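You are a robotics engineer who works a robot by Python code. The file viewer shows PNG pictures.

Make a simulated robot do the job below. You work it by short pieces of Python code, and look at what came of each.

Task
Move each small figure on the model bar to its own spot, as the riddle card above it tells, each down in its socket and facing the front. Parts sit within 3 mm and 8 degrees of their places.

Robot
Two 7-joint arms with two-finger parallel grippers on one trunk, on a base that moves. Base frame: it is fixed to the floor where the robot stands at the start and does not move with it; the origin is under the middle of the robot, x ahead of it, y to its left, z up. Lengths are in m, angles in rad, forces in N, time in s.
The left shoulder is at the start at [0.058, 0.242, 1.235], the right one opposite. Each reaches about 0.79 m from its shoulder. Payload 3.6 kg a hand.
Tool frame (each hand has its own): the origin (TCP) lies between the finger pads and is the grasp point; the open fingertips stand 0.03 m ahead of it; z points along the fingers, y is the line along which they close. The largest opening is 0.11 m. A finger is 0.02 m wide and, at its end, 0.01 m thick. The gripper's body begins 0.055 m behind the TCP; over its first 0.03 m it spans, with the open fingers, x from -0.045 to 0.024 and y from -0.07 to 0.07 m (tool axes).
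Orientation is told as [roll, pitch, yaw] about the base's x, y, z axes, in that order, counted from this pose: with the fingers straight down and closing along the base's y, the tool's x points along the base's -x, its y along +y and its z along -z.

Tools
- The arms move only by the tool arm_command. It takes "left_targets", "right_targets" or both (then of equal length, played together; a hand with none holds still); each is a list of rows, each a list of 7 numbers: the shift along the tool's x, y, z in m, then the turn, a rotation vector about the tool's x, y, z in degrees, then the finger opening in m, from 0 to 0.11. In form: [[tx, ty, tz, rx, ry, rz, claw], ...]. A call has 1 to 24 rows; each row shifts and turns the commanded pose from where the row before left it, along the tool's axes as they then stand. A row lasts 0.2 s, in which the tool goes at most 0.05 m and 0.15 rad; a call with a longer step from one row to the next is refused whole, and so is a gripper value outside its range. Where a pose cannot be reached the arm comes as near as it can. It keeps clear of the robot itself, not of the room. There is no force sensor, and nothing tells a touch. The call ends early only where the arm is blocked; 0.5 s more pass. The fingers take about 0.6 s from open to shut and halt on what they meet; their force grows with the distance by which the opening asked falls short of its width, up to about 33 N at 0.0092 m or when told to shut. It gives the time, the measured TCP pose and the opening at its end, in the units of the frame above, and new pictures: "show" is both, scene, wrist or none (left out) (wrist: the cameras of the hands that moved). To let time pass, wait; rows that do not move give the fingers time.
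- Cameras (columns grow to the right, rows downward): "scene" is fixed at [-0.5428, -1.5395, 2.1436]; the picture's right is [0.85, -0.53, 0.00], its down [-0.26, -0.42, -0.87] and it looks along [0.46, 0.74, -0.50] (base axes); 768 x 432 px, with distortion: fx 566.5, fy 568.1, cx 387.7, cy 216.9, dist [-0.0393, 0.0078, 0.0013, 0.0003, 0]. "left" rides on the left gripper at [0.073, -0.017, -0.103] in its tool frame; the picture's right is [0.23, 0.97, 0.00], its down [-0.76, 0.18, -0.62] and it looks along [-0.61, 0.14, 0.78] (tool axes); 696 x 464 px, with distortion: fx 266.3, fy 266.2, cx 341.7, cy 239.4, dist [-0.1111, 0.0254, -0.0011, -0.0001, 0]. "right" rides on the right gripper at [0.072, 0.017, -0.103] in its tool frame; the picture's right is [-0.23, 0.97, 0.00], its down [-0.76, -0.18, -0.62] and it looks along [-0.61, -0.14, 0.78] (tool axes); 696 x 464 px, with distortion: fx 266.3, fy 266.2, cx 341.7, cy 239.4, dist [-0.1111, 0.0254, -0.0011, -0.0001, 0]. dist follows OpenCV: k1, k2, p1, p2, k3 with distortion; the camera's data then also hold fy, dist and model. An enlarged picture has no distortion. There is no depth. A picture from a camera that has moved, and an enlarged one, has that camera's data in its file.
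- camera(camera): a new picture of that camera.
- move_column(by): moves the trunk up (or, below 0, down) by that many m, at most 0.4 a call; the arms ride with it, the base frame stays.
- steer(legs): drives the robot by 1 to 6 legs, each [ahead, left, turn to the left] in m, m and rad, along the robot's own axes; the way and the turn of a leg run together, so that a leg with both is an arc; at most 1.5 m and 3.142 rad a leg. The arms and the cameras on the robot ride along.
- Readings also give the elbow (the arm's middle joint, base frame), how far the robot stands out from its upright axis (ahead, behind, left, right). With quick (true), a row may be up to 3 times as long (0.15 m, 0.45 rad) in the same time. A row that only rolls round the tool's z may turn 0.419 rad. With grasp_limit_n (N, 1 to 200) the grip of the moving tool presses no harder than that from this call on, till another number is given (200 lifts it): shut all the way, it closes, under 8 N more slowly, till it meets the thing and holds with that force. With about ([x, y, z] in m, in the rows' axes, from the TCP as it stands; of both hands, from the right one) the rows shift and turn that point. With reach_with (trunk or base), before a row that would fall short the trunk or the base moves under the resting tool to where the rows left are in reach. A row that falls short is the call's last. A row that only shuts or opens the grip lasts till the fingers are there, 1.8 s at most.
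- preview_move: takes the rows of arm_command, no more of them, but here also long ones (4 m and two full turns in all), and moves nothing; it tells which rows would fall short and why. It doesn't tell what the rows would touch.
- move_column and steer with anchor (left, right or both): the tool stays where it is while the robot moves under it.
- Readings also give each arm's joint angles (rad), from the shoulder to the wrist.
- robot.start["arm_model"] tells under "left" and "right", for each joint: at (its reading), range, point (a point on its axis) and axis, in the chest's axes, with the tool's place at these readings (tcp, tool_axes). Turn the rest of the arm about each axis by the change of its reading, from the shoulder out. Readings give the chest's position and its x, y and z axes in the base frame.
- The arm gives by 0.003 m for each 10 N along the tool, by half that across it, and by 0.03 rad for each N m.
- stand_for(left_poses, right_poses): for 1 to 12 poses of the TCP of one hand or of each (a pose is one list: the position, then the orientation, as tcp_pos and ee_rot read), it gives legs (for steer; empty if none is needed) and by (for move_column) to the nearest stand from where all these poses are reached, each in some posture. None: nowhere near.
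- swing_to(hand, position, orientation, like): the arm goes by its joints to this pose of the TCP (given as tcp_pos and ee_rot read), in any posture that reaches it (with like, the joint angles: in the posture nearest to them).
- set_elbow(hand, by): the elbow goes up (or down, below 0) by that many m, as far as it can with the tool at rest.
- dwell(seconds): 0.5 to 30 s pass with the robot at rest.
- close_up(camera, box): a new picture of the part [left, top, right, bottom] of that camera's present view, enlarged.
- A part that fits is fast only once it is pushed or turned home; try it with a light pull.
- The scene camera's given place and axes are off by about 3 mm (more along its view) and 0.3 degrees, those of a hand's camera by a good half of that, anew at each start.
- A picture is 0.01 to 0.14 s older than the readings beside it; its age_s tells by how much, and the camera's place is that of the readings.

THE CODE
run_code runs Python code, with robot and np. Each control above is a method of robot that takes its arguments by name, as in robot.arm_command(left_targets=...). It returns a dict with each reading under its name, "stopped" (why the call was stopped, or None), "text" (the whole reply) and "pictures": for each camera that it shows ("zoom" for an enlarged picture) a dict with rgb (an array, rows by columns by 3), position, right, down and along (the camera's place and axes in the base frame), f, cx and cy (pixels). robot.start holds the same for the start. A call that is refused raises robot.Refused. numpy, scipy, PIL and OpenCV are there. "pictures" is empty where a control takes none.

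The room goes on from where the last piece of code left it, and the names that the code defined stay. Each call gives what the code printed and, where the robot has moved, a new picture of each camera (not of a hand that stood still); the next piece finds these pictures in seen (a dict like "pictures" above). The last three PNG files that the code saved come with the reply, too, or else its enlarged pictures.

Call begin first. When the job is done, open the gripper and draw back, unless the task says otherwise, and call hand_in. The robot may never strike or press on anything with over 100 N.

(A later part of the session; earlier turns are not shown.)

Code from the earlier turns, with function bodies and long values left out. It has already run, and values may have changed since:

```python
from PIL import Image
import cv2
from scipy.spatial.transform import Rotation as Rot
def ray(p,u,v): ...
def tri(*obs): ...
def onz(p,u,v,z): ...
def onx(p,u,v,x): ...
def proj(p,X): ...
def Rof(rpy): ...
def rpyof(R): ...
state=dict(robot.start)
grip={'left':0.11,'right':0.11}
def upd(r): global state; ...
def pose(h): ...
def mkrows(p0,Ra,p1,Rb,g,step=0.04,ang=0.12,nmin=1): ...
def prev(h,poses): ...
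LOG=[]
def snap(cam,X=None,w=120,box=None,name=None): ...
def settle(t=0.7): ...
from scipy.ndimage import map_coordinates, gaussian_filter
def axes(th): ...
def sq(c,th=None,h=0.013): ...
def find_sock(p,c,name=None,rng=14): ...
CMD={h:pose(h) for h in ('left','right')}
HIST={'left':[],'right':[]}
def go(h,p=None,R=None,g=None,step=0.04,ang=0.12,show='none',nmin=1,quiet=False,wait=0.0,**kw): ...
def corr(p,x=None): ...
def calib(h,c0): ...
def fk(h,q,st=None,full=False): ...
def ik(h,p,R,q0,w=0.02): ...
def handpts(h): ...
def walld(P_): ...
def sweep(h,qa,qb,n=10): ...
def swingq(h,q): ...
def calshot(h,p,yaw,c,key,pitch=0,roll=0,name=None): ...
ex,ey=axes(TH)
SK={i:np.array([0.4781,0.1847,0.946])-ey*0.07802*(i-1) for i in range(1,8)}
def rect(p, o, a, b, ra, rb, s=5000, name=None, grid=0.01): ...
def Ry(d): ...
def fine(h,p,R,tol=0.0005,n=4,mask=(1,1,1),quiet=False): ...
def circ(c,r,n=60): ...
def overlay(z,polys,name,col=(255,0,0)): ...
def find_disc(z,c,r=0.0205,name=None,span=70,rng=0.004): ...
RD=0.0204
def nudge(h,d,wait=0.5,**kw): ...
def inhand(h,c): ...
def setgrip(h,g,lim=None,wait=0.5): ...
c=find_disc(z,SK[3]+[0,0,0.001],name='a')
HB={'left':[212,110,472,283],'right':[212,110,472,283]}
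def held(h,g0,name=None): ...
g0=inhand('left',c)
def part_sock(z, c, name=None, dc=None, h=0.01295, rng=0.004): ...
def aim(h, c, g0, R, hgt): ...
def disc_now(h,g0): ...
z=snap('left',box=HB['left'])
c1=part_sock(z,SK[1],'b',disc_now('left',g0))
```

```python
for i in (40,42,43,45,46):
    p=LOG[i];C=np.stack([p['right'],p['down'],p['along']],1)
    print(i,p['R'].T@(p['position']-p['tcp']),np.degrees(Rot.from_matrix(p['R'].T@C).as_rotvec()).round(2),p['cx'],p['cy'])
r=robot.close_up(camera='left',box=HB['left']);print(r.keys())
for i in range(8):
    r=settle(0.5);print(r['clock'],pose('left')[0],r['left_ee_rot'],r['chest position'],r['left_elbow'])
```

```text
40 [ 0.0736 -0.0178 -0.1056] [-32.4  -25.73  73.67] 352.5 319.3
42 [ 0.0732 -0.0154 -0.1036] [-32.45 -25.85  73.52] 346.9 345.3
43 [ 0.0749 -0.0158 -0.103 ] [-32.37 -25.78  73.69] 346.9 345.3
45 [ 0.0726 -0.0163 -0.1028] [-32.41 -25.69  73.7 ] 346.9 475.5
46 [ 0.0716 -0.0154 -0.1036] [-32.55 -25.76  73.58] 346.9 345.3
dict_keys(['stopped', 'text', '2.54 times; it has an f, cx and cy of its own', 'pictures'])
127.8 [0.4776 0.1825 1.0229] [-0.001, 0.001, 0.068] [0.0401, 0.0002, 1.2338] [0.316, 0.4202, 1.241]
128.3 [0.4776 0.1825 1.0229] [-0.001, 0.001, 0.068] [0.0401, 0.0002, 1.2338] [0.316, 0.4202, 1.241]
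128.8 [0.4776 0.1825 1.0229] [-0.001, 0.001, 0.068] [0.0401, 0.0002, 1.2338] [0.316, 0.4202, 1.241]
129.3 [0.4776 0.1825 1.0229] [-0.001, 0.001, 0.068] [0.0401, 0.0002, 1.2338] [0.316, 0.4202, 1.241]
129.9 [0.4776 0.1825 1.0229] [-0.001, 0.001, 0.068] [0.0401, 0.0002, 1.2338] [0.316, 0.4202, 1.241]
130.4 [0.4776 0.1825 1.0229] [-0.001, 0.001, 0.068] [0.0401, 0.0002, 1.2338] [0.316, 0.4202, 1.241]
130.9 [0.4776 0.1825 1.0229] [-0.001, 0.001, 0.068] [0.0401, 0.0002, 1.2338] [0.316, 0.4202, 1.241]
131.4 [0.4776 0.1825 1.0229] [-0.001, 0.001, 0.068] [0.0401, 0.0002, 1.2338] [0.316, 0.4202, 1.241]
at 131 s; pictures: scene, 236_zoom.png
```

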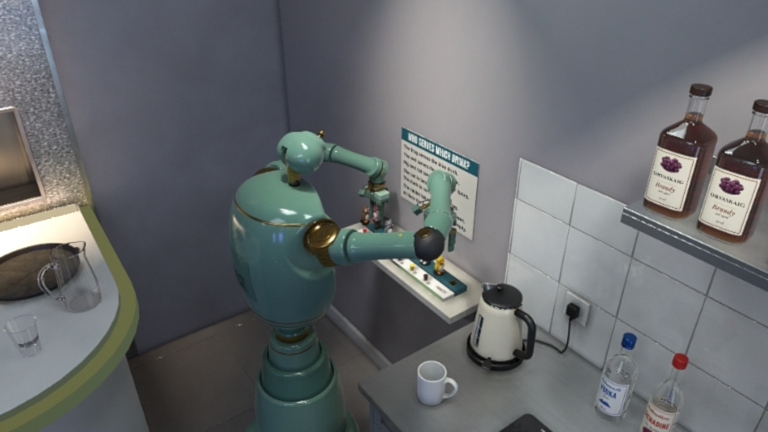

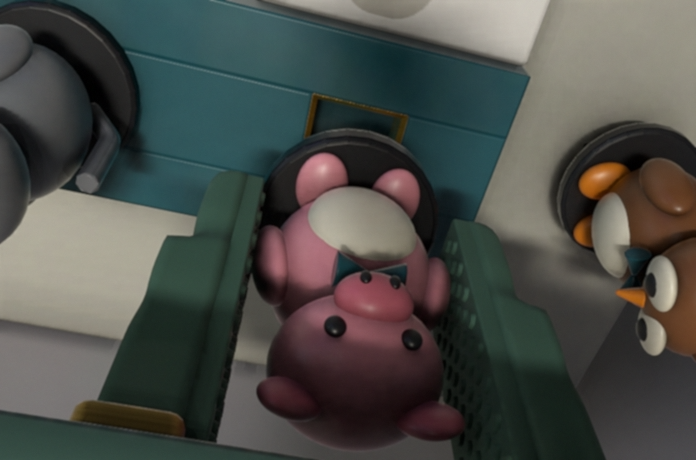

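```python
MOUNT={}
for h in('left','right'):
    ps=[p for p in LOG if p['cam']==h]
    ts=np.array([p['R'].T@(p['position']-p['tcp']) for p in ps])
    Rs=Rot.from_matrix([p['R'].T@np.stack([p['right'],p['down'],p['along']],1) for p in ps])
    MOUNT[h]=(ts.mean(0),Rs.mean().as_matrix());print(h,ts.mean(0),ts.std(0)*1000,len(ps))
def campose(p):
    t,M=MOUNT[p['cam']];R=np.stack([p['right'],p['down'],p['along']],1)@M.T
    R=Rot.from_matrix(R).as_matrix()
    return p['position']-R@t,R
tg={15:[0.47,0.184,1.09],16:[0.47,0.184,1.09],17:[0.47,0.184,1.09],18:[0.47,0.184,1.16],19:[0.476,0.184,1.045],20:[0.476,0.184,1.09],
27:[0.48,-0.283,1.11],28:[0.5,-0.22,1.11],29:[0.505,-0.283,1.05],30:[0.49,-0.283,1.1],31:[0.49,-0.283,1.1],32:[0.49,-0.283,1.1],33:[0.5,-0.27,1.1]}
for i,t in tg.items(): print(i,'cam-cmd',((campose(LOG[i])[0]-t)*1000).round(1),'tcp-cmd',((LOG[i]['tcp']-t)*1000).round(1))
```

```text
left [ 0.0728 -0.0164 -0.1035] [0.8585 0.8041 0.8122] 24
right [ 0.0725  0.0173 -0.1033] [0.6288 0.7343 0.6914] 20
15 cam-cmd [-2.5 -0.2 -0.1] tcp-cmd [-1.8 -0.4 -0.4]
16 cam-cmd [-3.2  0.2 -0.8] tcp-cmd [-3.2 -0.5 -0.2]
17 cam-cmd [-3.6  1.  -0.5] tcp-cmd [-2.   0.9 -0.9]
18 cam-cmd [-0.7 -0.5  0.1] tcp-cmd [-0.6 -0.5 -1.4]
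19 cam-cmd [-3.6  0.7 -2.1] tcp-cmd [-3.6 -0.3 -2. ]
20 cam-cmd [-3.  -0.5  0.2] tcp-cmd [-1.5  0.1  0.1]
27 cam-cmd [-2.1  2.   1.1] tcp-cmd [-1.7  2.1  1.1]
28 cam-cmd [-2.4 -2.8  0.2] tcp-cmd [-2.4 -0.8  0.6]
29 cam-cmd [-1.9 -1.4  1.9] tcp-cmd [-2.5 -0.1  1.3]
30 cam-cmd [ 0.7 -1.2  0.7] tcp-cmd [ 0.3 -1.3  0.3]
31 cam-cmd [ 0.1 -0.9 -0.3] tcp-cmd [ 0.5  0.3 -1.5]
32 cam-cmd [-0.2 -0.8 -0.7] tcp-cmd [-0.4 -1.8 -0.6]
33 cam-cmd [0.7 0.1 0.1] tcp-cmd [ 0.8 -0.5  0.9]
at 131 s; pictures: none, as the robot has not moved
```

```python
for p in LOG:
    if p['cam']!='scene': p['tcp'],p['R']=campose(p)
_snap=snap
def snap(cam,X=None,w=120,box=None,name=None):
    p=_snap(cam,X,w,box,name)
    if cam!='scene': p['tcp'],p['R']=campose(p)
    return p
def disc_in(z,g0): return z['tcp']+z['R']@g0
def flow(ref,z,g0,show=None):
    # how the held figure has moved in the picture since ref
    a=cv2.cvtColor(ref['rgb'],cv2.COLOR_RGB2GRAY);b=cv2.cvtColor(z['rgb'],cv2.COLOR_RGB2GRAY)
    out=[]
    for name,off,hw in(('feet',[0.013,0,-0.008],(55,22)),('belly',[0.014,0,-0.024],(45,30)),('face',[0.012,0,-0.055],(50,35))):
        u,v=proj(corr(ref),ref['tcp']+ref['R']@(g0+np.array(off)))[0].astype(int)
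        T=a[v-hw[1]:v+hw[1],u-hw[0]:u+hw[0]];m=24
        v0=max(v-hw[1]-m,0);u0=u-hw[0]-m
        W=b[v0:v+hw[1]+m,u0:u+hw[0]+m]
        if T.shape[0]<2*hw[1]: continue
        s=cv2.matchTemplate(W,T,cv2.TM_CCOEFF_NORMED);j,i=np.unravel_index(s.argmax(),s.shape)
        out.append((name,int(u0+i-(u-hw[0])),int(v0+j-(v-hw[1])),round(float(s.max()),2)))
    print('  figure shift px',out)
ref=LOG[42];g0=ref['R'].T@(find_disc(ref,SK[3]+[0,0,0.001])-ref['tcp']);print(g0)
def align(h,lane,g0,name=None):
    z=snap(h,box=HB[h]);d=disc_in(z,g0);c=part_sock(z,SK[lane],name,d);e=c-d
    print('  socket - disc mm',(e*1000).round(2));flow(ref,z,g0);return e
e=align('left',1,g0,'a')
nudge('left',[e[0],e[1],-0.010],step=0.005,wait=0.7)
e=align('left',1,g0,'b')
```

```text
disc free [0.4888 0.0301 0.0204] fixed r [0.4888 0.0301 0.947 ] inl 53
[-0.0004  0.0003  0.0398]
pic 47 left None
  edges {'f': (np.float64(-0.65), 47), 'l': (np.float64(-0.05), 11), 'r': (np.float64(-0.1), 18)}
  socket [0.4787 0.1848 0.946 ] shift [0.65 0.07 0.  ] 
  socket - disc mm [ -0.43   0.68 -37.18]
  figure shift px [('feet', 0, 0, 0.94), ('belly', 0, 0, 0.89), ('face', 0, -2, 0.79)]
left at [0.4768 0.1848 1.0133] rpy [-0.1  0.1  3.9] err mm [-0.8  0.7  1.7] deg [-0.06  0.05 -0.04] w 0.0392 t 132.9
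pic 48 left None
  edges {'f': (np.float64(0.15), 28), 'l': (np.float64(-0.25), 3), 'r': (np.float64(0.1), 9)}
  socket [0.478  0.1845 0.946 ] shift [-0.14 -0.18  0.  ] 
  socket - disc mm [ -0.16  -0.14 -26.96]
  figure shift px [('feet', 0, 0, 0.94), ('belly', 0, 0, 0.89), ('face', 0, -2, 0.8)]
at 133 s; pictures: scene, left, a.png, b.png
```

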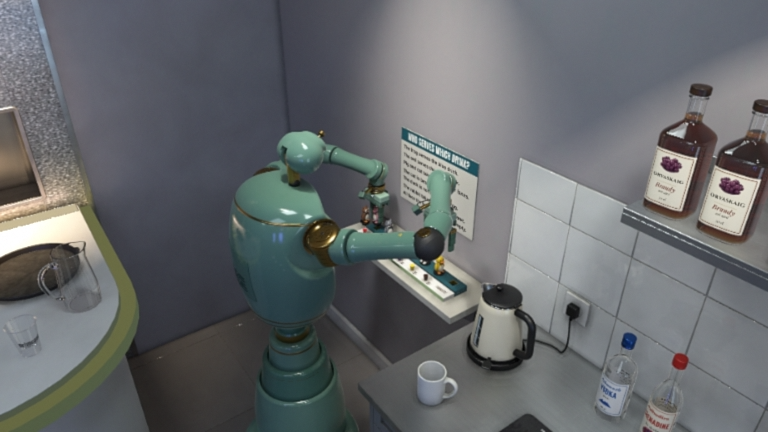

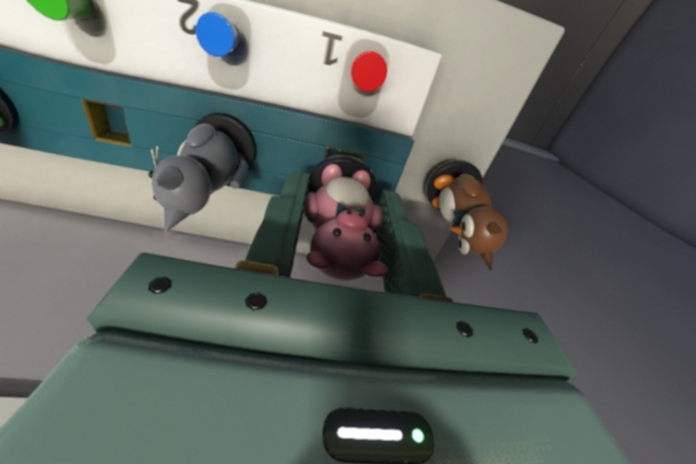

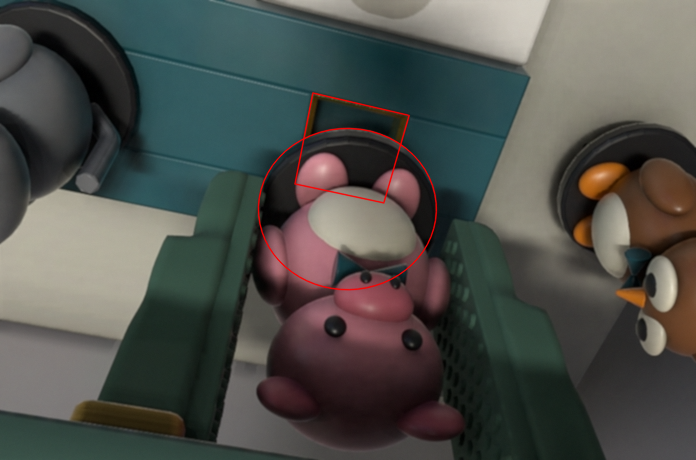

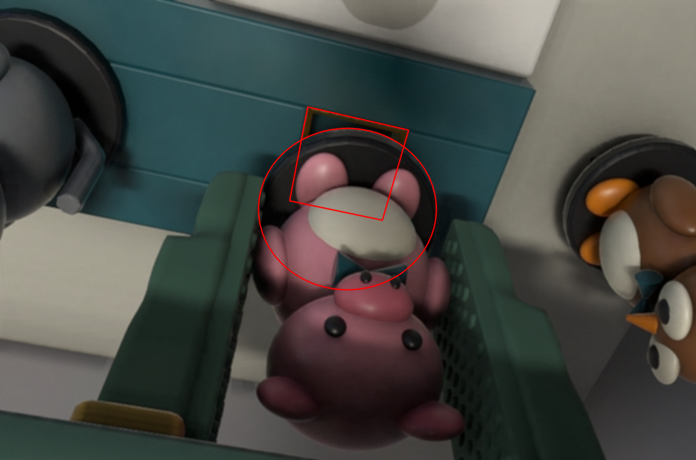

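```python
def lower(h,lane,g0,steps):
    for dz in steps:
        nudge(h,[0,0,-dz],step=0.003,wait=0.5,quiet=True)
        z=snap(h,box=HB[h]);d=disc_in(z,g0)-SK[lane]-[0,0,0.001]
        lag=((z['tcp']+pose(h)[0])/2-CMD[h][0])
        print('  disc above seat mm',(d*1000).round(1),'lag',(lag*1000).round(1),'w',state[h+'_width']);flow(ref,z,g0)
        if lag[2]>0.0035: print('  resisted');break
    Image.fromarray(z['rgb']).save('a.png');return d
lower('left',1,g0,[0.009,0.005,0.005,0.005])
```

```text
pic 49 left None
  disc above seat mm [-1.9 -1.  14.8] lag [-1.  -0.7 -0.7] w 0.0392
  figure shift px [('feet', 0, 0, 0.94), ('belly', 0, 0, 0.9), ('face', 0, -2, 0.8)]
pic 50 left None
  disc above seat mm [-0.7  1.  12.8] lag [-0.6  0.5  2.1] w 0.0392
  figure shift px [('feet', 0, 0, 0.94), ('belly', 0, 0, 0.9), ('face', 0, -2, 0.8)]
pic 51 left None
  disc above seat mm [-1.4 -1.5  5.9] lag [-0.9 -0.6  0.2] w 0.0392
  figure shift px [('feet', 0, 0, 0.95), ('belly', 0, 0, 0.91), ('face', 0, -1, 0.83)]
pic 52 left None
  disc above seat mm [-1.8 -0.2  1.5] lag [-1.3 -0.1  0.9] w 0.0392
  figure shift px [('feet', 0, 1, 0.95), ('belly', -1, 0, 0.91), ('face', 0, -4, 0.8)]
at 138 s; pictures: scene, left, a.png
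```

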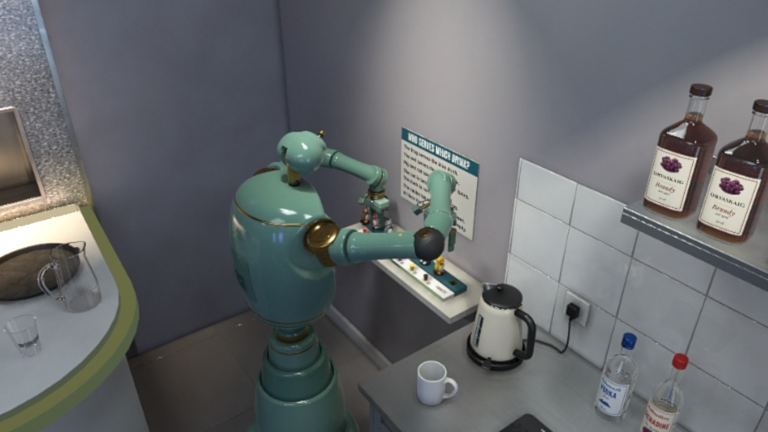

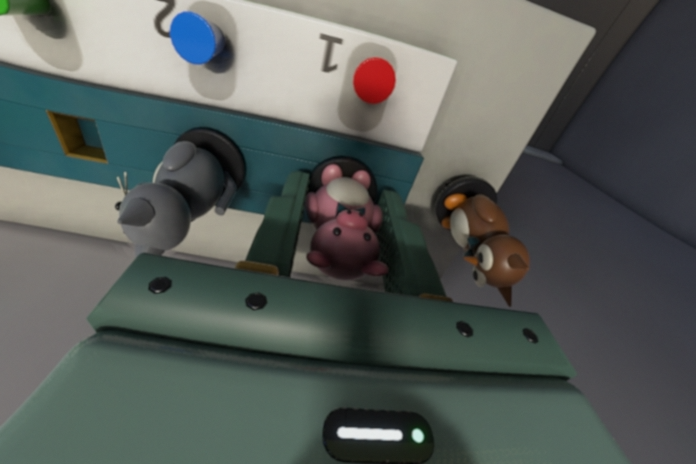

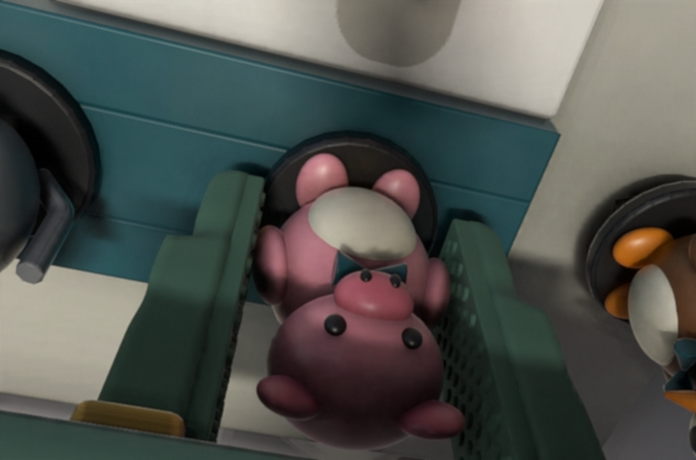

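```python
nudge('left',[0.0007,0,0],quiet=True)
lower('left',1,g0,[0.0025])
setgrip('left',0.056)
z=snap('left',box=HB['left']);find_disc(z,SK[1]+[0,0,0.001],name='b')
nudge('left',[0,0,0.10],step=0.02,wait=0.3)
zs=snap('scene',SK[1]+[0,0,0.03],w=80,name='c')
```

```text
pic 53 left None
  disc above seat mm [-1.9 -0.2  0.8] lag [-1.5 -0.4  2. ] w 0.0392
  figure shift px [('feet', 0, 1, 0.95), ('belly', -1, 0, 0.91), ('face', 0, -3, 0.8)]
left width 0.0564 at [0.4769 0.1846 0.9865] cmd-meas [ 1.4 -0.5 -1.4]
pic 54 left None
  disc free [0.4759 0.1833 0.0202] fixed r [0.4761 0.1833 0.947 ] inl 57
Traceback (most recent call last):
  File "code32", line 6, in <module>
    nudge('left',[0,0,0.10],step=0.02,wait=0.3)
    ~~~~~^^^^^^^^^^^^^^^^^^^^^^^^^^^^^^^^^^^^^^
  File "code25", line 3, in nudge
    def nudge(h,d,wait=0.5,**kw): return go(h,CMD[h][0]+np.array(d),wait=wait,**kw)
                                         ~~^^^^^^^^^^^^^^^^^^^^^^^^^^^^^^^^^^^^^^^^
  File "code12", line 15, in go
    if wait: settle(wait)
             ~~~~~~^^^^^^
  File "code10", line 2, in settle
    def settle(t=0.7): return upd(robot.dwell(seconds=t))
                                  ~~~~~~~~~~~^^^^^^^^^^^
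Refused: 0.3 is not a number from 0.5 to 30
at 143 s; pictures: scene, left, a.png, b.png
```

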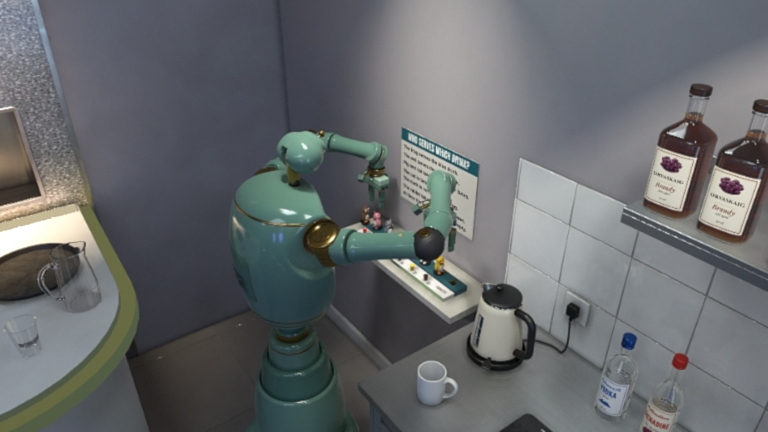

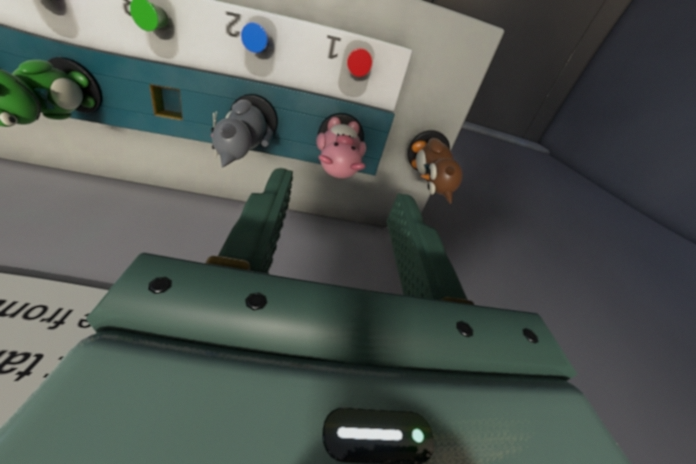

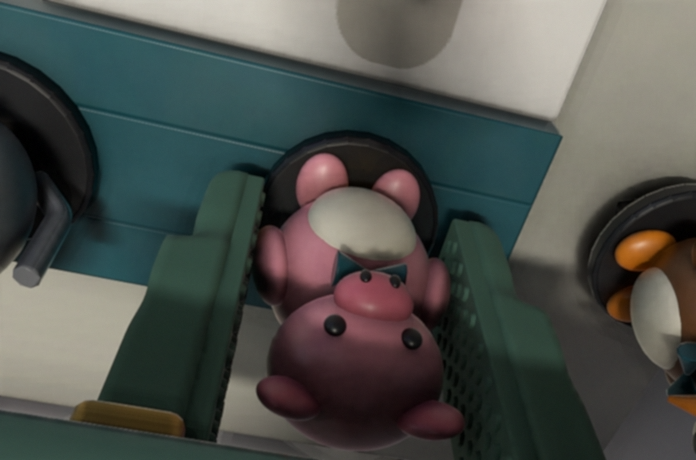

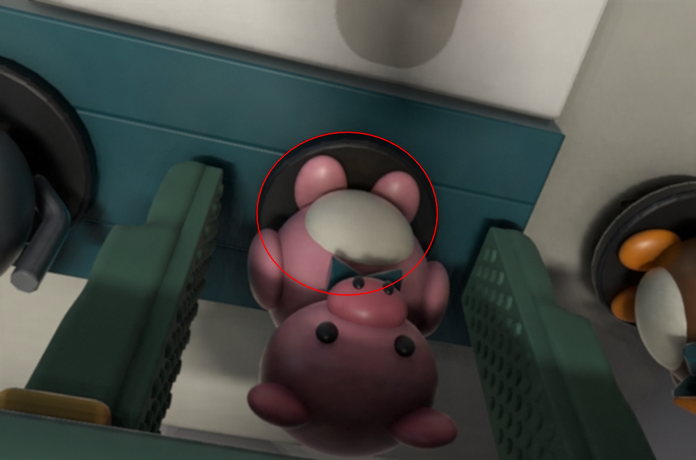

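```python
CMD['left']=(CMD['left'][0]+np.array([0,0,0.10]),CMD['left'][1])
def settle(t=0.7): return upd(robot.dwell(seconds=max(t,0.5)))
settle(0.5)
z=snap('left',SK[1]+[0,0,0.01],w=150)
find_disc(z,SK[1]+[0,0,0.001])
rect(z,SK[1],-ey,ex,(-0.05,0.05),(-0.04,0.04),s=9000,name='a',grid=0.005)
rect(LOG[54],SK[1],-ey,ex,(-0.05,0.05),(-0.04,0.04),s=9000,name='b',grid=0.005)
rect(LOG[19],SK[1],-ey,ex,(-0.05,0.05),(-0.04,0.04),s=9000,name='c',grid=0.005)
```

```text
pic 55 left None
  disc free [0.4772 0.1844 0.0205] fixed r [0.4771 0.1844 0.947 ] inl 57
at 143 s; pictures: scene, a.png, b.png, c.png
```

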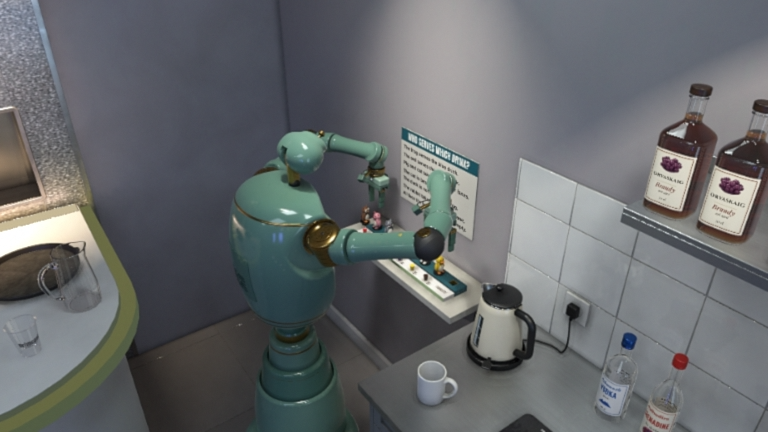

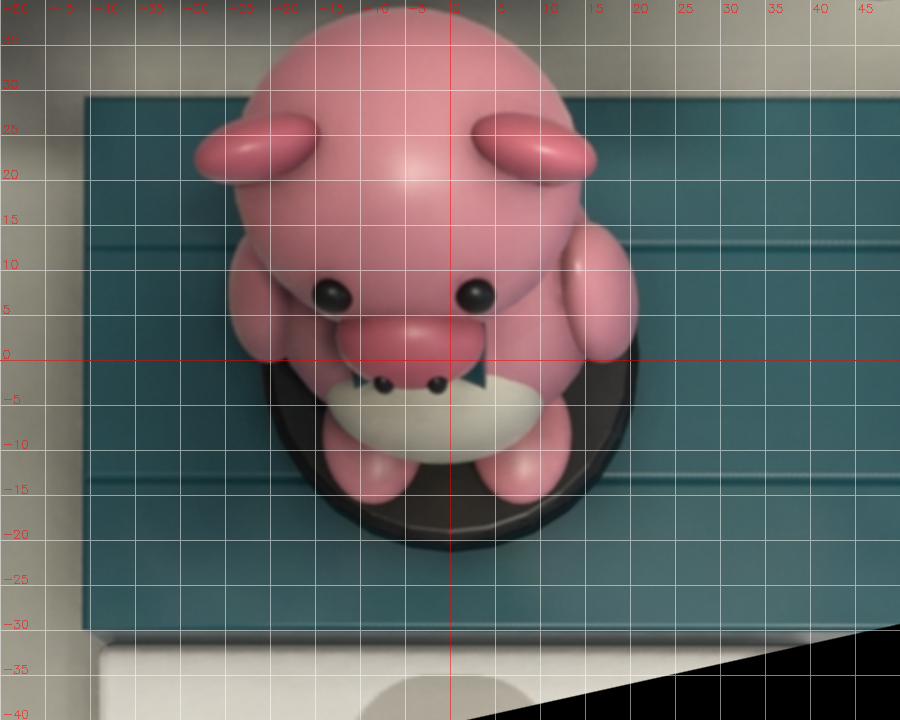

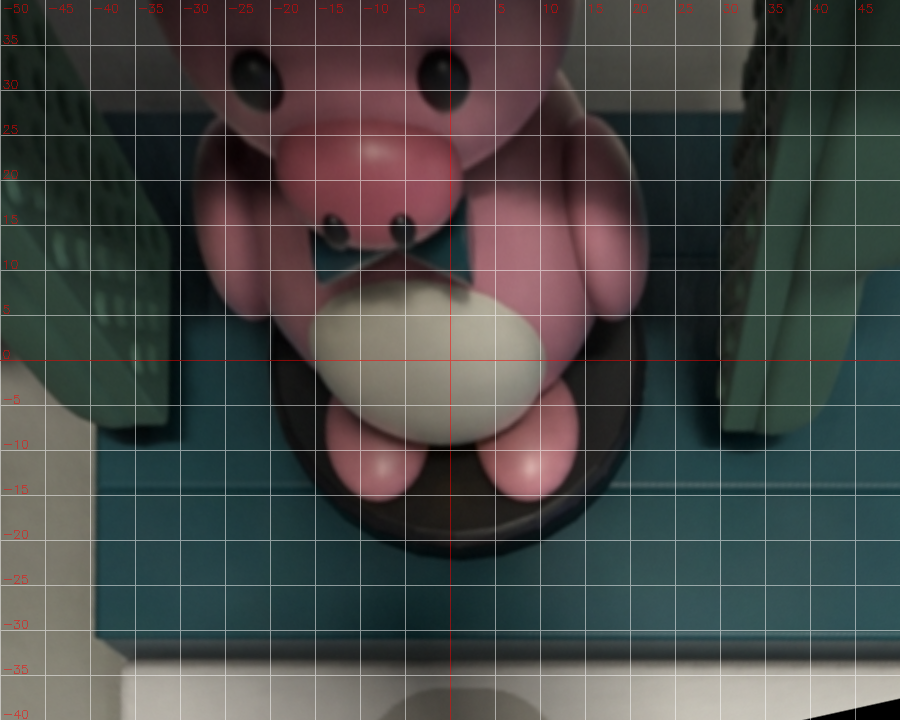

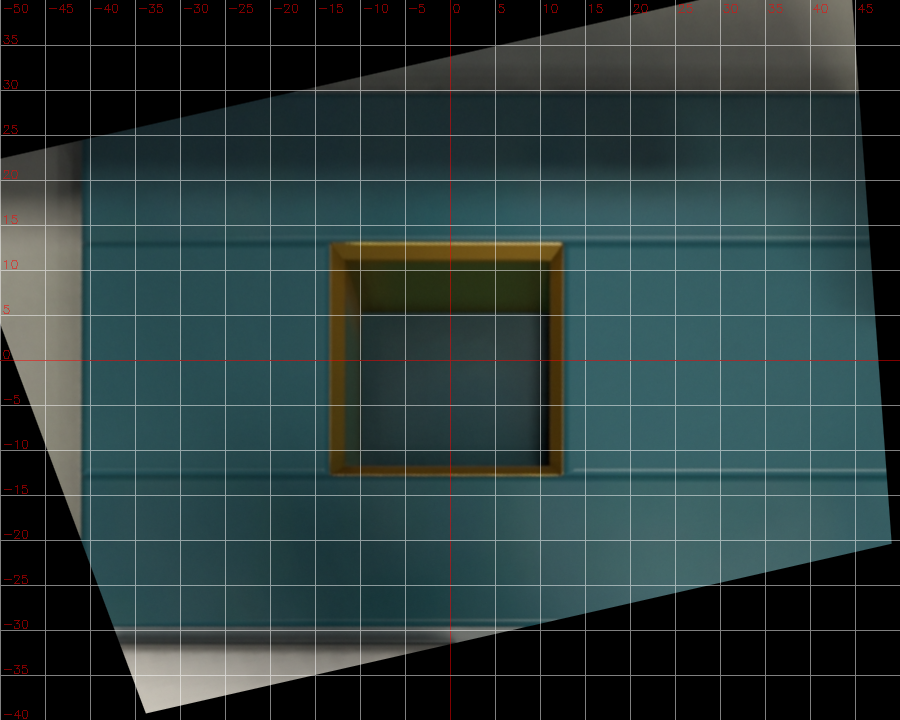

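```python
def recmd(h,n=3):
    # re-estimate the true commanded pose from the recent lags
    off=np.mean([e for e,_ in HIST[h][-n:]],0);ro=np.mean([e for _,e in HIST[h][-n:]],0)
    CMD[h]=(CMD[h][0]+off,Rot.from_rotvec(np.radians(ro)).as_matrix()@CMD[h][1]);print('recmd',h,off*1000,ro)
def approach(h,c,R,G=0.040,op=0.060,hov=0.15):
    c=np.array(c)
    go(h,c+[0,0,hov],R,g=op,step=0.035)
    go(h,c+[0,0,G+0.055],R,step=0.02,wait=0.6)
    z=snap(h,box=HB[h]);d=find_disc(z,c+[0,0,0.001]);e=d-z['tcp'];print('  disc - tcp',(e*1000).round(1))
    assert np.abs(e[:2]).max()<0.006
    go(h,np.r_[CMD[h][0][:2]+e[:2]*0.7,c[2]+G],R,step=0.012,wait=0.7)
    z=snap(h,box=HB[h]);d=find_disc(z,c+[0,0,0.001],name='a');e=d-z['tcp'];print('  disc - tcp',(e*1000).round(1))
    return e
go('left',[0.43,0.28,1.14],Ry(0))
HIST['right']=[]
go('right',[0.47,-0.22,1.14],Ry(0),wait=0.5)
go('right',[0.47,-0.10,1.12],Ry(0),wait=0.5)
go('right',SK[5]+[0,0,0.16],Ry(0),wait=0.5)
recmd('right')
e=approach('right',SK[5],Ry(0),G=0.044)
```

```text
left at [0.4268 0.2806 1.1401] rpy [-0.1 -0.1  3.6] err mm [-3.2  0.6  0.1] deg [-0.11 -0.06 -0.39] w 0.0564 t 144.4
right at [ 0.47   -0.2209  1.141 ] rpy [-0.1 -0.4  3.5] err mm [ 0.  -0.9  1. ] deg [-0.09 -0.41 -0.45] w 0.11 t 145.7
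right at [ 0.471  -0.1     1.1213] rpy [-0.1 -0.4  3.5] err mm [1.  0.  1.3] deg [-0.09 -0.41 -0.45] w 0.11 t 147.5
right at [ 0.4997 -0.1283  1.1079] rpy [-0.1 -0.4  3.5] err mm [ 0.2 -1.7  1.9] deg [-0.09 -0.41 -0.45] w 0.11 t 149.0
recmd right [ 0.3855 -0.8525  1.4   ] [-0.0883 -0.4077 -0.4454]
right at [ 0.4995 -0.1263  1.0961] rpy [0.2 0.2 4. ] err mm [-0.   0.3  0.1] deg [0.16 0.18 0.01] w 0.0604 t 149.8
right at [ 0.4991 -0.1247  1.0439] rpy [0.2 0.2 4. ] err mm [-0.4  1.9 -1.1] deg [0.16 0.18 0.01] w 0.0604 t 151.6
pic 56 right None
  disc free [ 0.4993 -0.1275  0.0203] fixed r [ 0.4994 -0.1275  0.947 ] inl 57
  disc - tcp [ -0.   -0.7 -95.7]
right at [ 0.5005 -0.1269  0.9906] rpy [0.2 0.2 4. ] err mm [1.  0.2 0.6] deg [0.16 0.18 0.01] w 0.0604 t 153.8
pic 57 right None
  disc free [ 0.4988 -0.1266  0.0202] fixed r [ 0.4991 -0.1266  0.947 ] inl 57
  disc - tcp [ -0.7   0.5 -42.2]
at 154 s; pictures: scene, right, left, a.png
```

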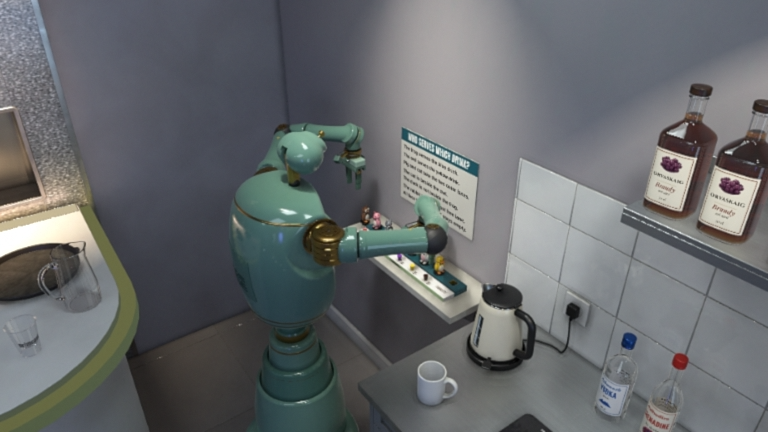

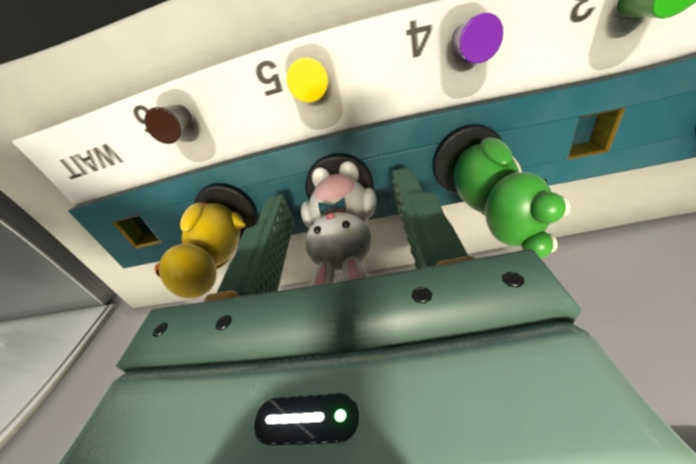

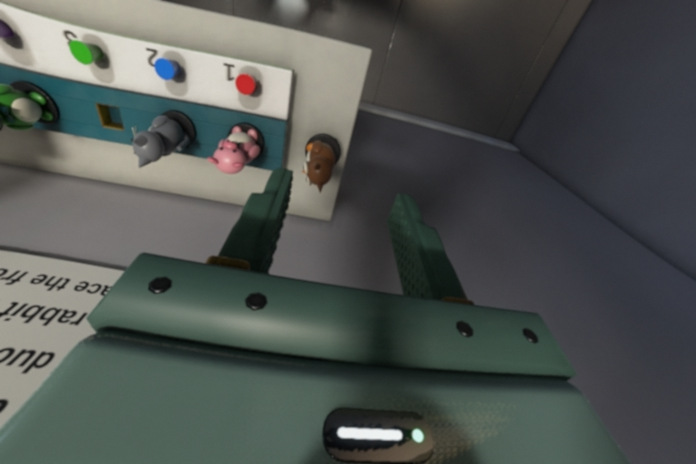

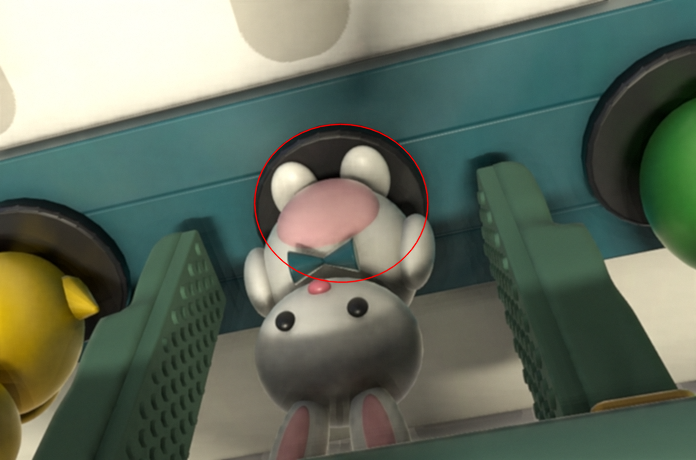

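```python
def grab(h,c,lim=16):
    global ref
    setgrip(h,0.048);setgrip(h,0.0,lim=lim,wait=0.8)
    ref=snap(h,box=HB[h]);d=find_disc(ref,np.array(c)+[0,0,0.001],name='a');g=ref['R'].T@(d-ref['tcp']);print('  g0 mm',(g*1000).round(2))
    assert 0.034<state[h+'_width']<0.043
    nudge(h,[0,0,0.008],step=0.004,quiet=True)
    z=snap(h,box=HB[h]);flow(ref,z,g)
    nudge(h,[0,0,0.022],step=0.008)
    z=snap(h,box=HB[h]);flow(ref,z,g);overlay(z,[circ(disc_in(z,g),RD)],'b')
    return g
g0=grab('right',SK[5])
```

```text
right width 0.0484 at [ 0.5001 -0.127   0.9906] cmd-meas [-0.6 -0.1 -0.6]
right width 0.0393 at [ 0.5006 -0.1271  0.9907] cmd-meas [-1.1 -0.  -0.7]
pic 58 right None
  disc free [ 0.5001 -0.1271  0.0204] fixed r [ 0.5001 -0.1271  0.947 ] inl 55
  g0 mm [-0.14  0.9  43.58]
pic 59 right None
  figure shift px [('feet', 0, 0, 1.0), ('belly', 0, 0, 0.99), ('face', 0, 0, 1.0)]
right at [ 0.4984 -0.1277  1.0185] rpy [0.1 0.2 3.9] err mm [-1.1 -0.6 -1.5] deg [ 0.1   0.18 -0.04] w 0.0393 t 159.8
pic 60 right None
  figure shift px [('feet', 0, 0, 0.99), ('belly', 0, 0, 0.98), ('face', 0, -1, 0.99)]
at 160 s; pictures: scene, right, a.png, b.png
```

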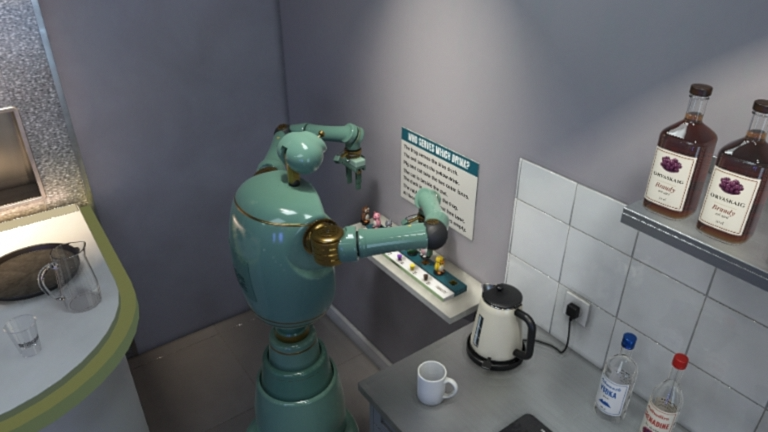

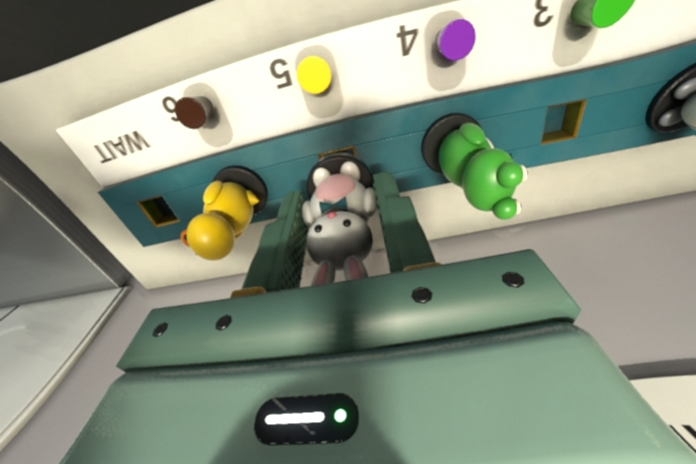

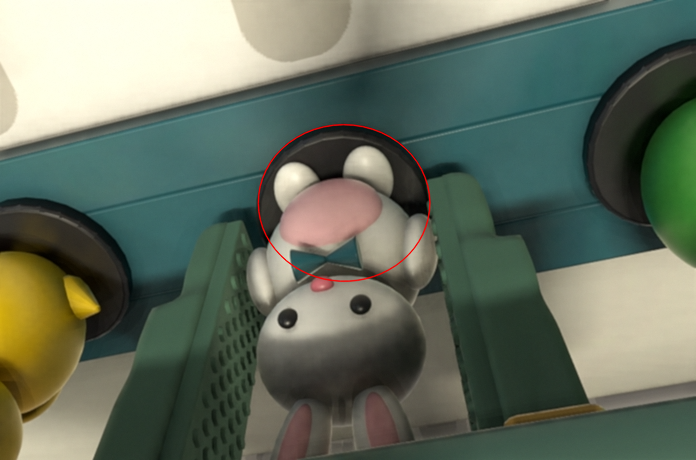

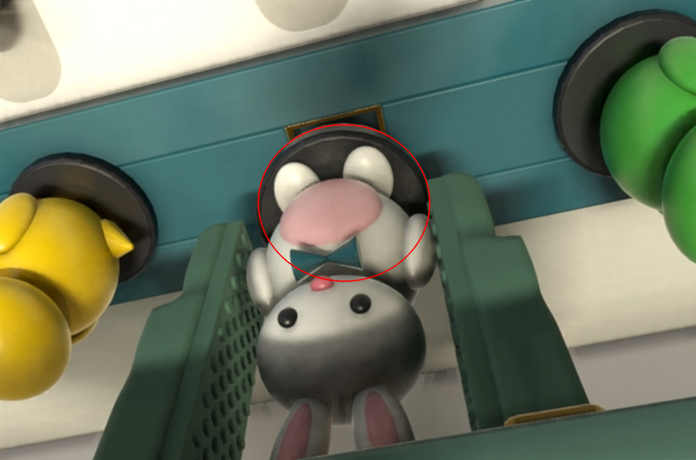

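```python
def carry(h,lane,g0,R,H=0.125):
    pc,Rc=CMD[h];top=aim(h,SK[lane],g0,R,H)
    go(h,[pc[0],pc[1],top[2]],Rc,step=0.025)
    go(h,top,R,step=0.03,ang=0.1,wait=0.6)
    z=snap(h,box=[212,50,472,223]);d=disc_in(z,g0);c=part_sock(z,SK[lane],None,d);e=c-d;print('  socket - disc',(e*1000).round(1))
    assert np.abs(e[:2]).max()<0.006
    go(h,aim(h,SK[lane],g0,R,0.040),R,step=0.015,wait=0.7)
    e=align(h,lane,g0,'a');assert np.abs(e[:2]).max()<0.006
    nudge(h,[e[0],e[1],e[2]+0.031],step=0.005,wait=0.7)
    return align(h,lane,g0,'b')
e=carry('right',3,g0,Ry(0),H=0.11)
```

```text
right at [ 0.5007 -0.1269  1.0994] rpy [0.1 0.2 3.9] err mm [ 1.2  0.2 -1.2] deg [ 0.1   0.18 -0.04] w 0.0393 t 161.1
right at [0.4905 0.0276 1.1017] rpy [0.1 0.2 3.9] err mm [ 1.8 -0.5  1.1] deg [ 0.1   0.18 -0.04] w 0.0393 t 163.3
pic 61 right None
  edges {'f': (np.float64(-1.15), 46), 'b': (np.float64(1.25), 46), 'l': (np.float64(1.75), 47), 'r': (np.float64(-1.8), 47)}
  socket [0.4899 0.0309 0.946 ] shift [1.08 1.85 0.  ] 
  socket - disc [  -0.8    0.1 -111.4]
right at [0.4882 0.0308 1.0303] rpy [0.1 0.2 3.9] err mm [-0.5  2.7 -0.3] deg [ 0.1   0.18 -0.04] w 0.0393 t 165.3
pic 62 right None
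  edges {'f': (np.float64(1.25), 47), 'l': (np.float64(-0.55), 13), 'r': (np.float64(0.2), 8)}
  socket [0.4876 0.0286 0.946 ] shift [-1.22 -0.46  0.  ] 
  socket - disc mm [  0.51  -2.19 -40.25]
  figure shift px [('feet', 0, 0, 0.98), ('belly', 0, 0, 0.98), ('face', 0, 0, 0.95)]
right at [0.4896 0.0274 1.021 ] rpy [0.1 0.2 3.9] err mm [ 0.3  1.5 -0.3] deg [ 0.1   0.18 -0.04] w 0.0393 t 166.8
pic 63 right None
  edges {'f': (np.float64(1.1), 47), 'l': (np.float64(0.7), 11), 'r': (np.float64(-1.0), 3)}
  socket [0.4877 0.0298 0.946 ] shift [-1.16  0.77  0.  ] 
  socket - disc mm [ -0.56   0.97 -30.62]
  figure shift px [('feet', 0, 0, 0.99), ('belly', 0, 0, 0.98), ('face', 0, 0, 0.95)]
at 167 s; pictures: scene, right, a.png, b.png
```

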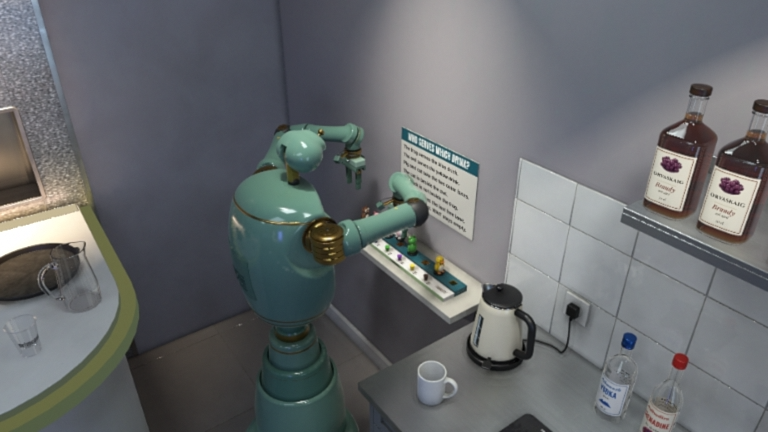

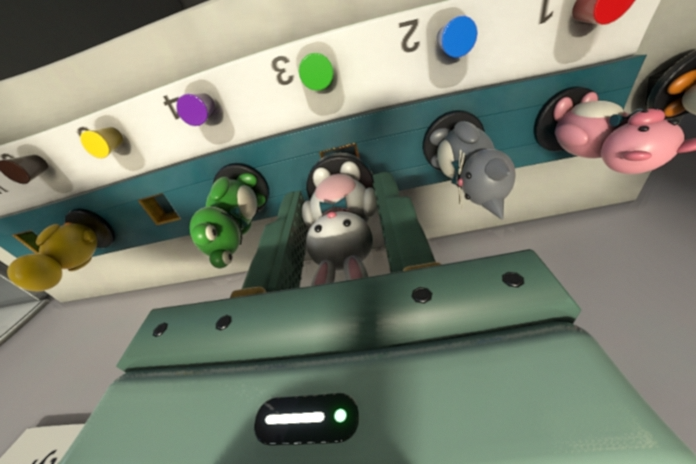

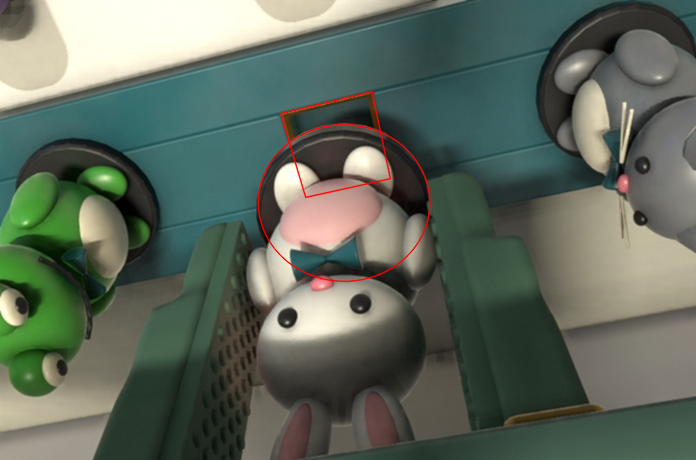

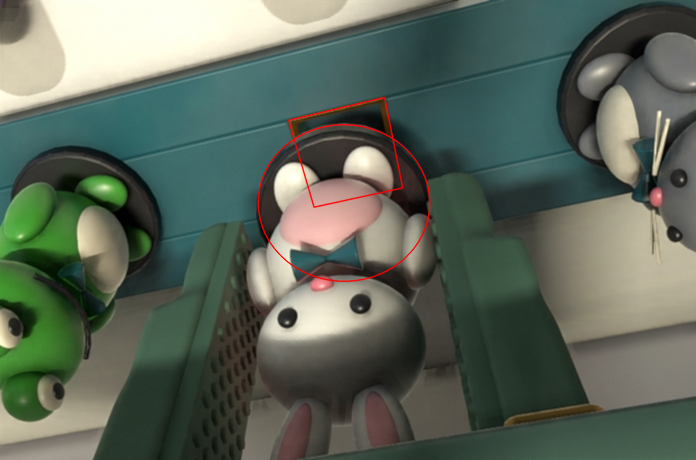

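```python
nudge('right',[e[0]*0.6,e[1]*0.6,-0.004],step=0.004,wait=0.6)
e=align('right',3,g0,'b')
if np.abs(e[:2]).max()<0.0013:
    nudge('right',[e[0]*0.5,e[1]*0.5,-0.004],step=0.004,wait=0.5)
    d=lower('right',3,g0,[0.005,0.005,0.005,0.004])
```

```text
right at [0.4888 0.0274 1.0161] rpy [0.1 0.2 3.9] err mm [-0.1  0.9 -1.2] deg [ 0.1   0.18 -0.04] w 0.0393 t 168.1
pic 64 right None
  edges {'f': (np.float64(-0.1), 25), 'l': (np.float64(0.8), 9)}
  socket [0.4889 0.0298 0.946 ] shift [0.04 0.8  0.  ] 
  socket - disc mm [ -0.31   0.89 -25.99]
  figure shift px [('feet', 0, 0, 0.99), ('belly', 0, 0, 0.98), ('face', 0, 0, 0.96)]
right at [0.4887 0.0285 1.014 ] rpy [0.1 0.2 3.9] err mm [-0.1  1.5  0.7] deg [ 0.1   0.18 -0.04] w 0.0393 t 169.4
pic 65 right None
  disc above seat mm [-0.5 -1.8 16.7] lag [-0.6 -0.5 -1.3] w 0.0393
  figure shift px [('feet', 0, 0, 0.99), ('belly', 0, 0, 0.98), ('face', 0, 0, 0.96)]
pic 66 right None
  disc above seat mm [ 0.2 -1.2 10.5] lag [ 0.5 -0.3 -1.7] w 0.0393
  figure shift px [('feet', 0, 0, 0.98), ('belly', 0, 0, 0.98), ('face', 0, 0, 0.96)]
pic 67 right None
  disc above seat mm [-0.5 -0.3  5.9] lag [-0.6  1.2 -1.3] w 0.0393
  figure shift px [('feet', 0, 0, 0.98), ('belly', 0, 0, 0.96), ('face', 0, 0, 0.96)]
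pic 68 right None
  disc above seat mm [-1.2 -0.2  4. ] lag [-0.8  0.9  0.7] w 0.0393
  figure shift px [('feet', 0, 0, 0.98), ('belly', 0, 0, 0.98), ('face', 0, 0, 0.96)]
at 174 s; pictures: scene, right, b.png, a.png
```

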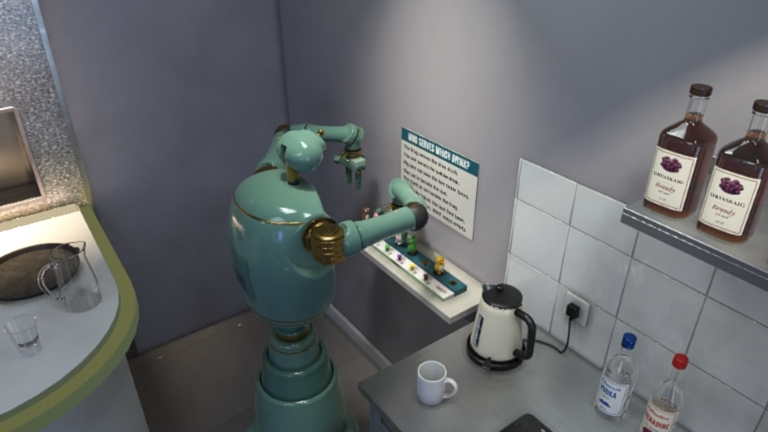

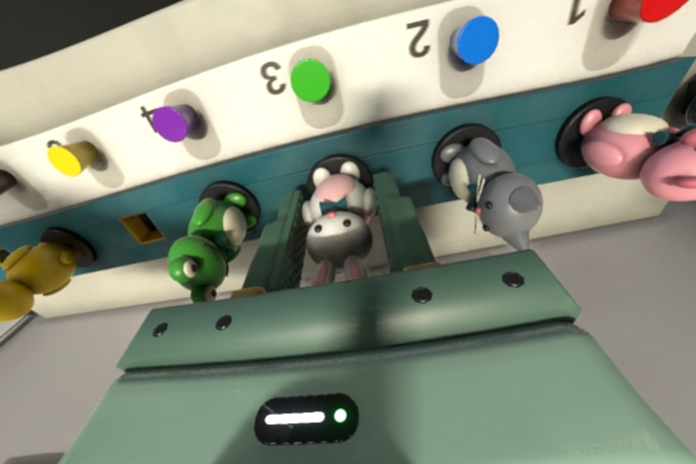

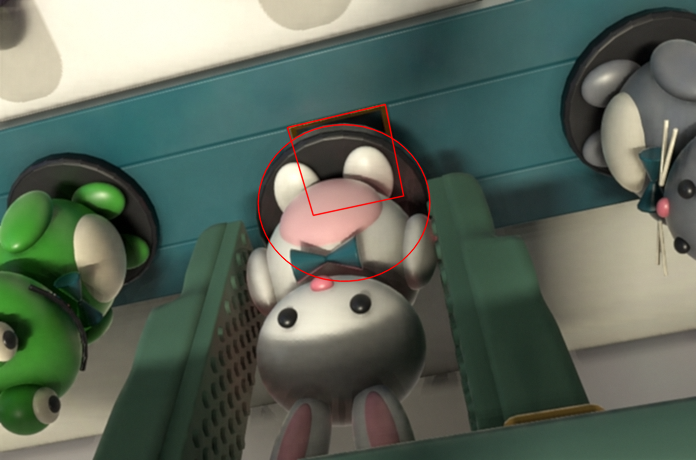

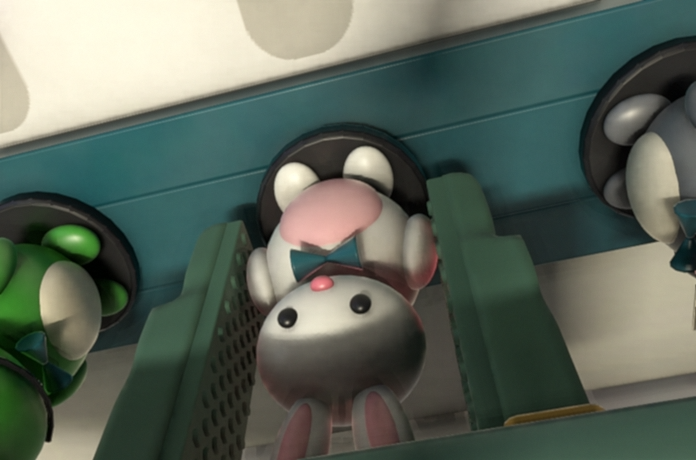

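```python
def release(h,lane,up=0.11):
    setgrip(h,0.056)
    z=snap(h,box=HB[h]);find_disc(z,SK[lane]+[0,0,0.001])
    nudge(h,[0,0,up],step=0.02,wait=0.6)
    z=snap(h,SK[lane]+[0,0,0.015],w=150);find_disc(z,SK[lane]+[0,0,0.001])
    rect(z,SK[lane],-ey,ex,(-0.05,0.05),(-0.04,0.05),s=7000,name='c',grid=0.005)
d=lower('right',3,g0,[0.003,0.002])
if d[2]<0.0015: release('right',3)
```

```text
pic 69 right None
  disc above seat mm [-0.5 -0.6  1.5] lag [-0.8  0.7  0.4] w 0.0393
  figure shift px [('feet', 0, 0, 0.98), ('belly', 0, 0, 0.97), ('face', 0, 0, 0.96)]
pic 70 right None
  disc above seat mm [-0.6 -1.5 -1.6] lag [-0.9  0.7 -0.3] w 0.0393
  figure shift px [('feet', 0, 0, 0.98), ('belly', 0, 0, 0.97), ('face', 0, -1, 0.96)]
right width 0.0563 at [0.4871 0.0286 0.989 ] cmd-meas [ 1.7 -1.6  0.3]
pic 71 right None
  disc free [0.4878 0.0278 0.0202] fixed r [0.4881 0.0277 0.947 ] inl 57
right at [0.4888 0.0288 1.0995] rpy [0.2 0.2 3.9] err mm [0.  1.8 0.2] deg [ 0.22  0.19 -0.04] w 0.0563 t 180.1
pic 72 right None
  disc free [0.4886 0.0275 0.0205] fixed r [0.4885 0.0275 0.947 ] inl 57
at 180 s; pictures: scene, right, a.png, c.png
```

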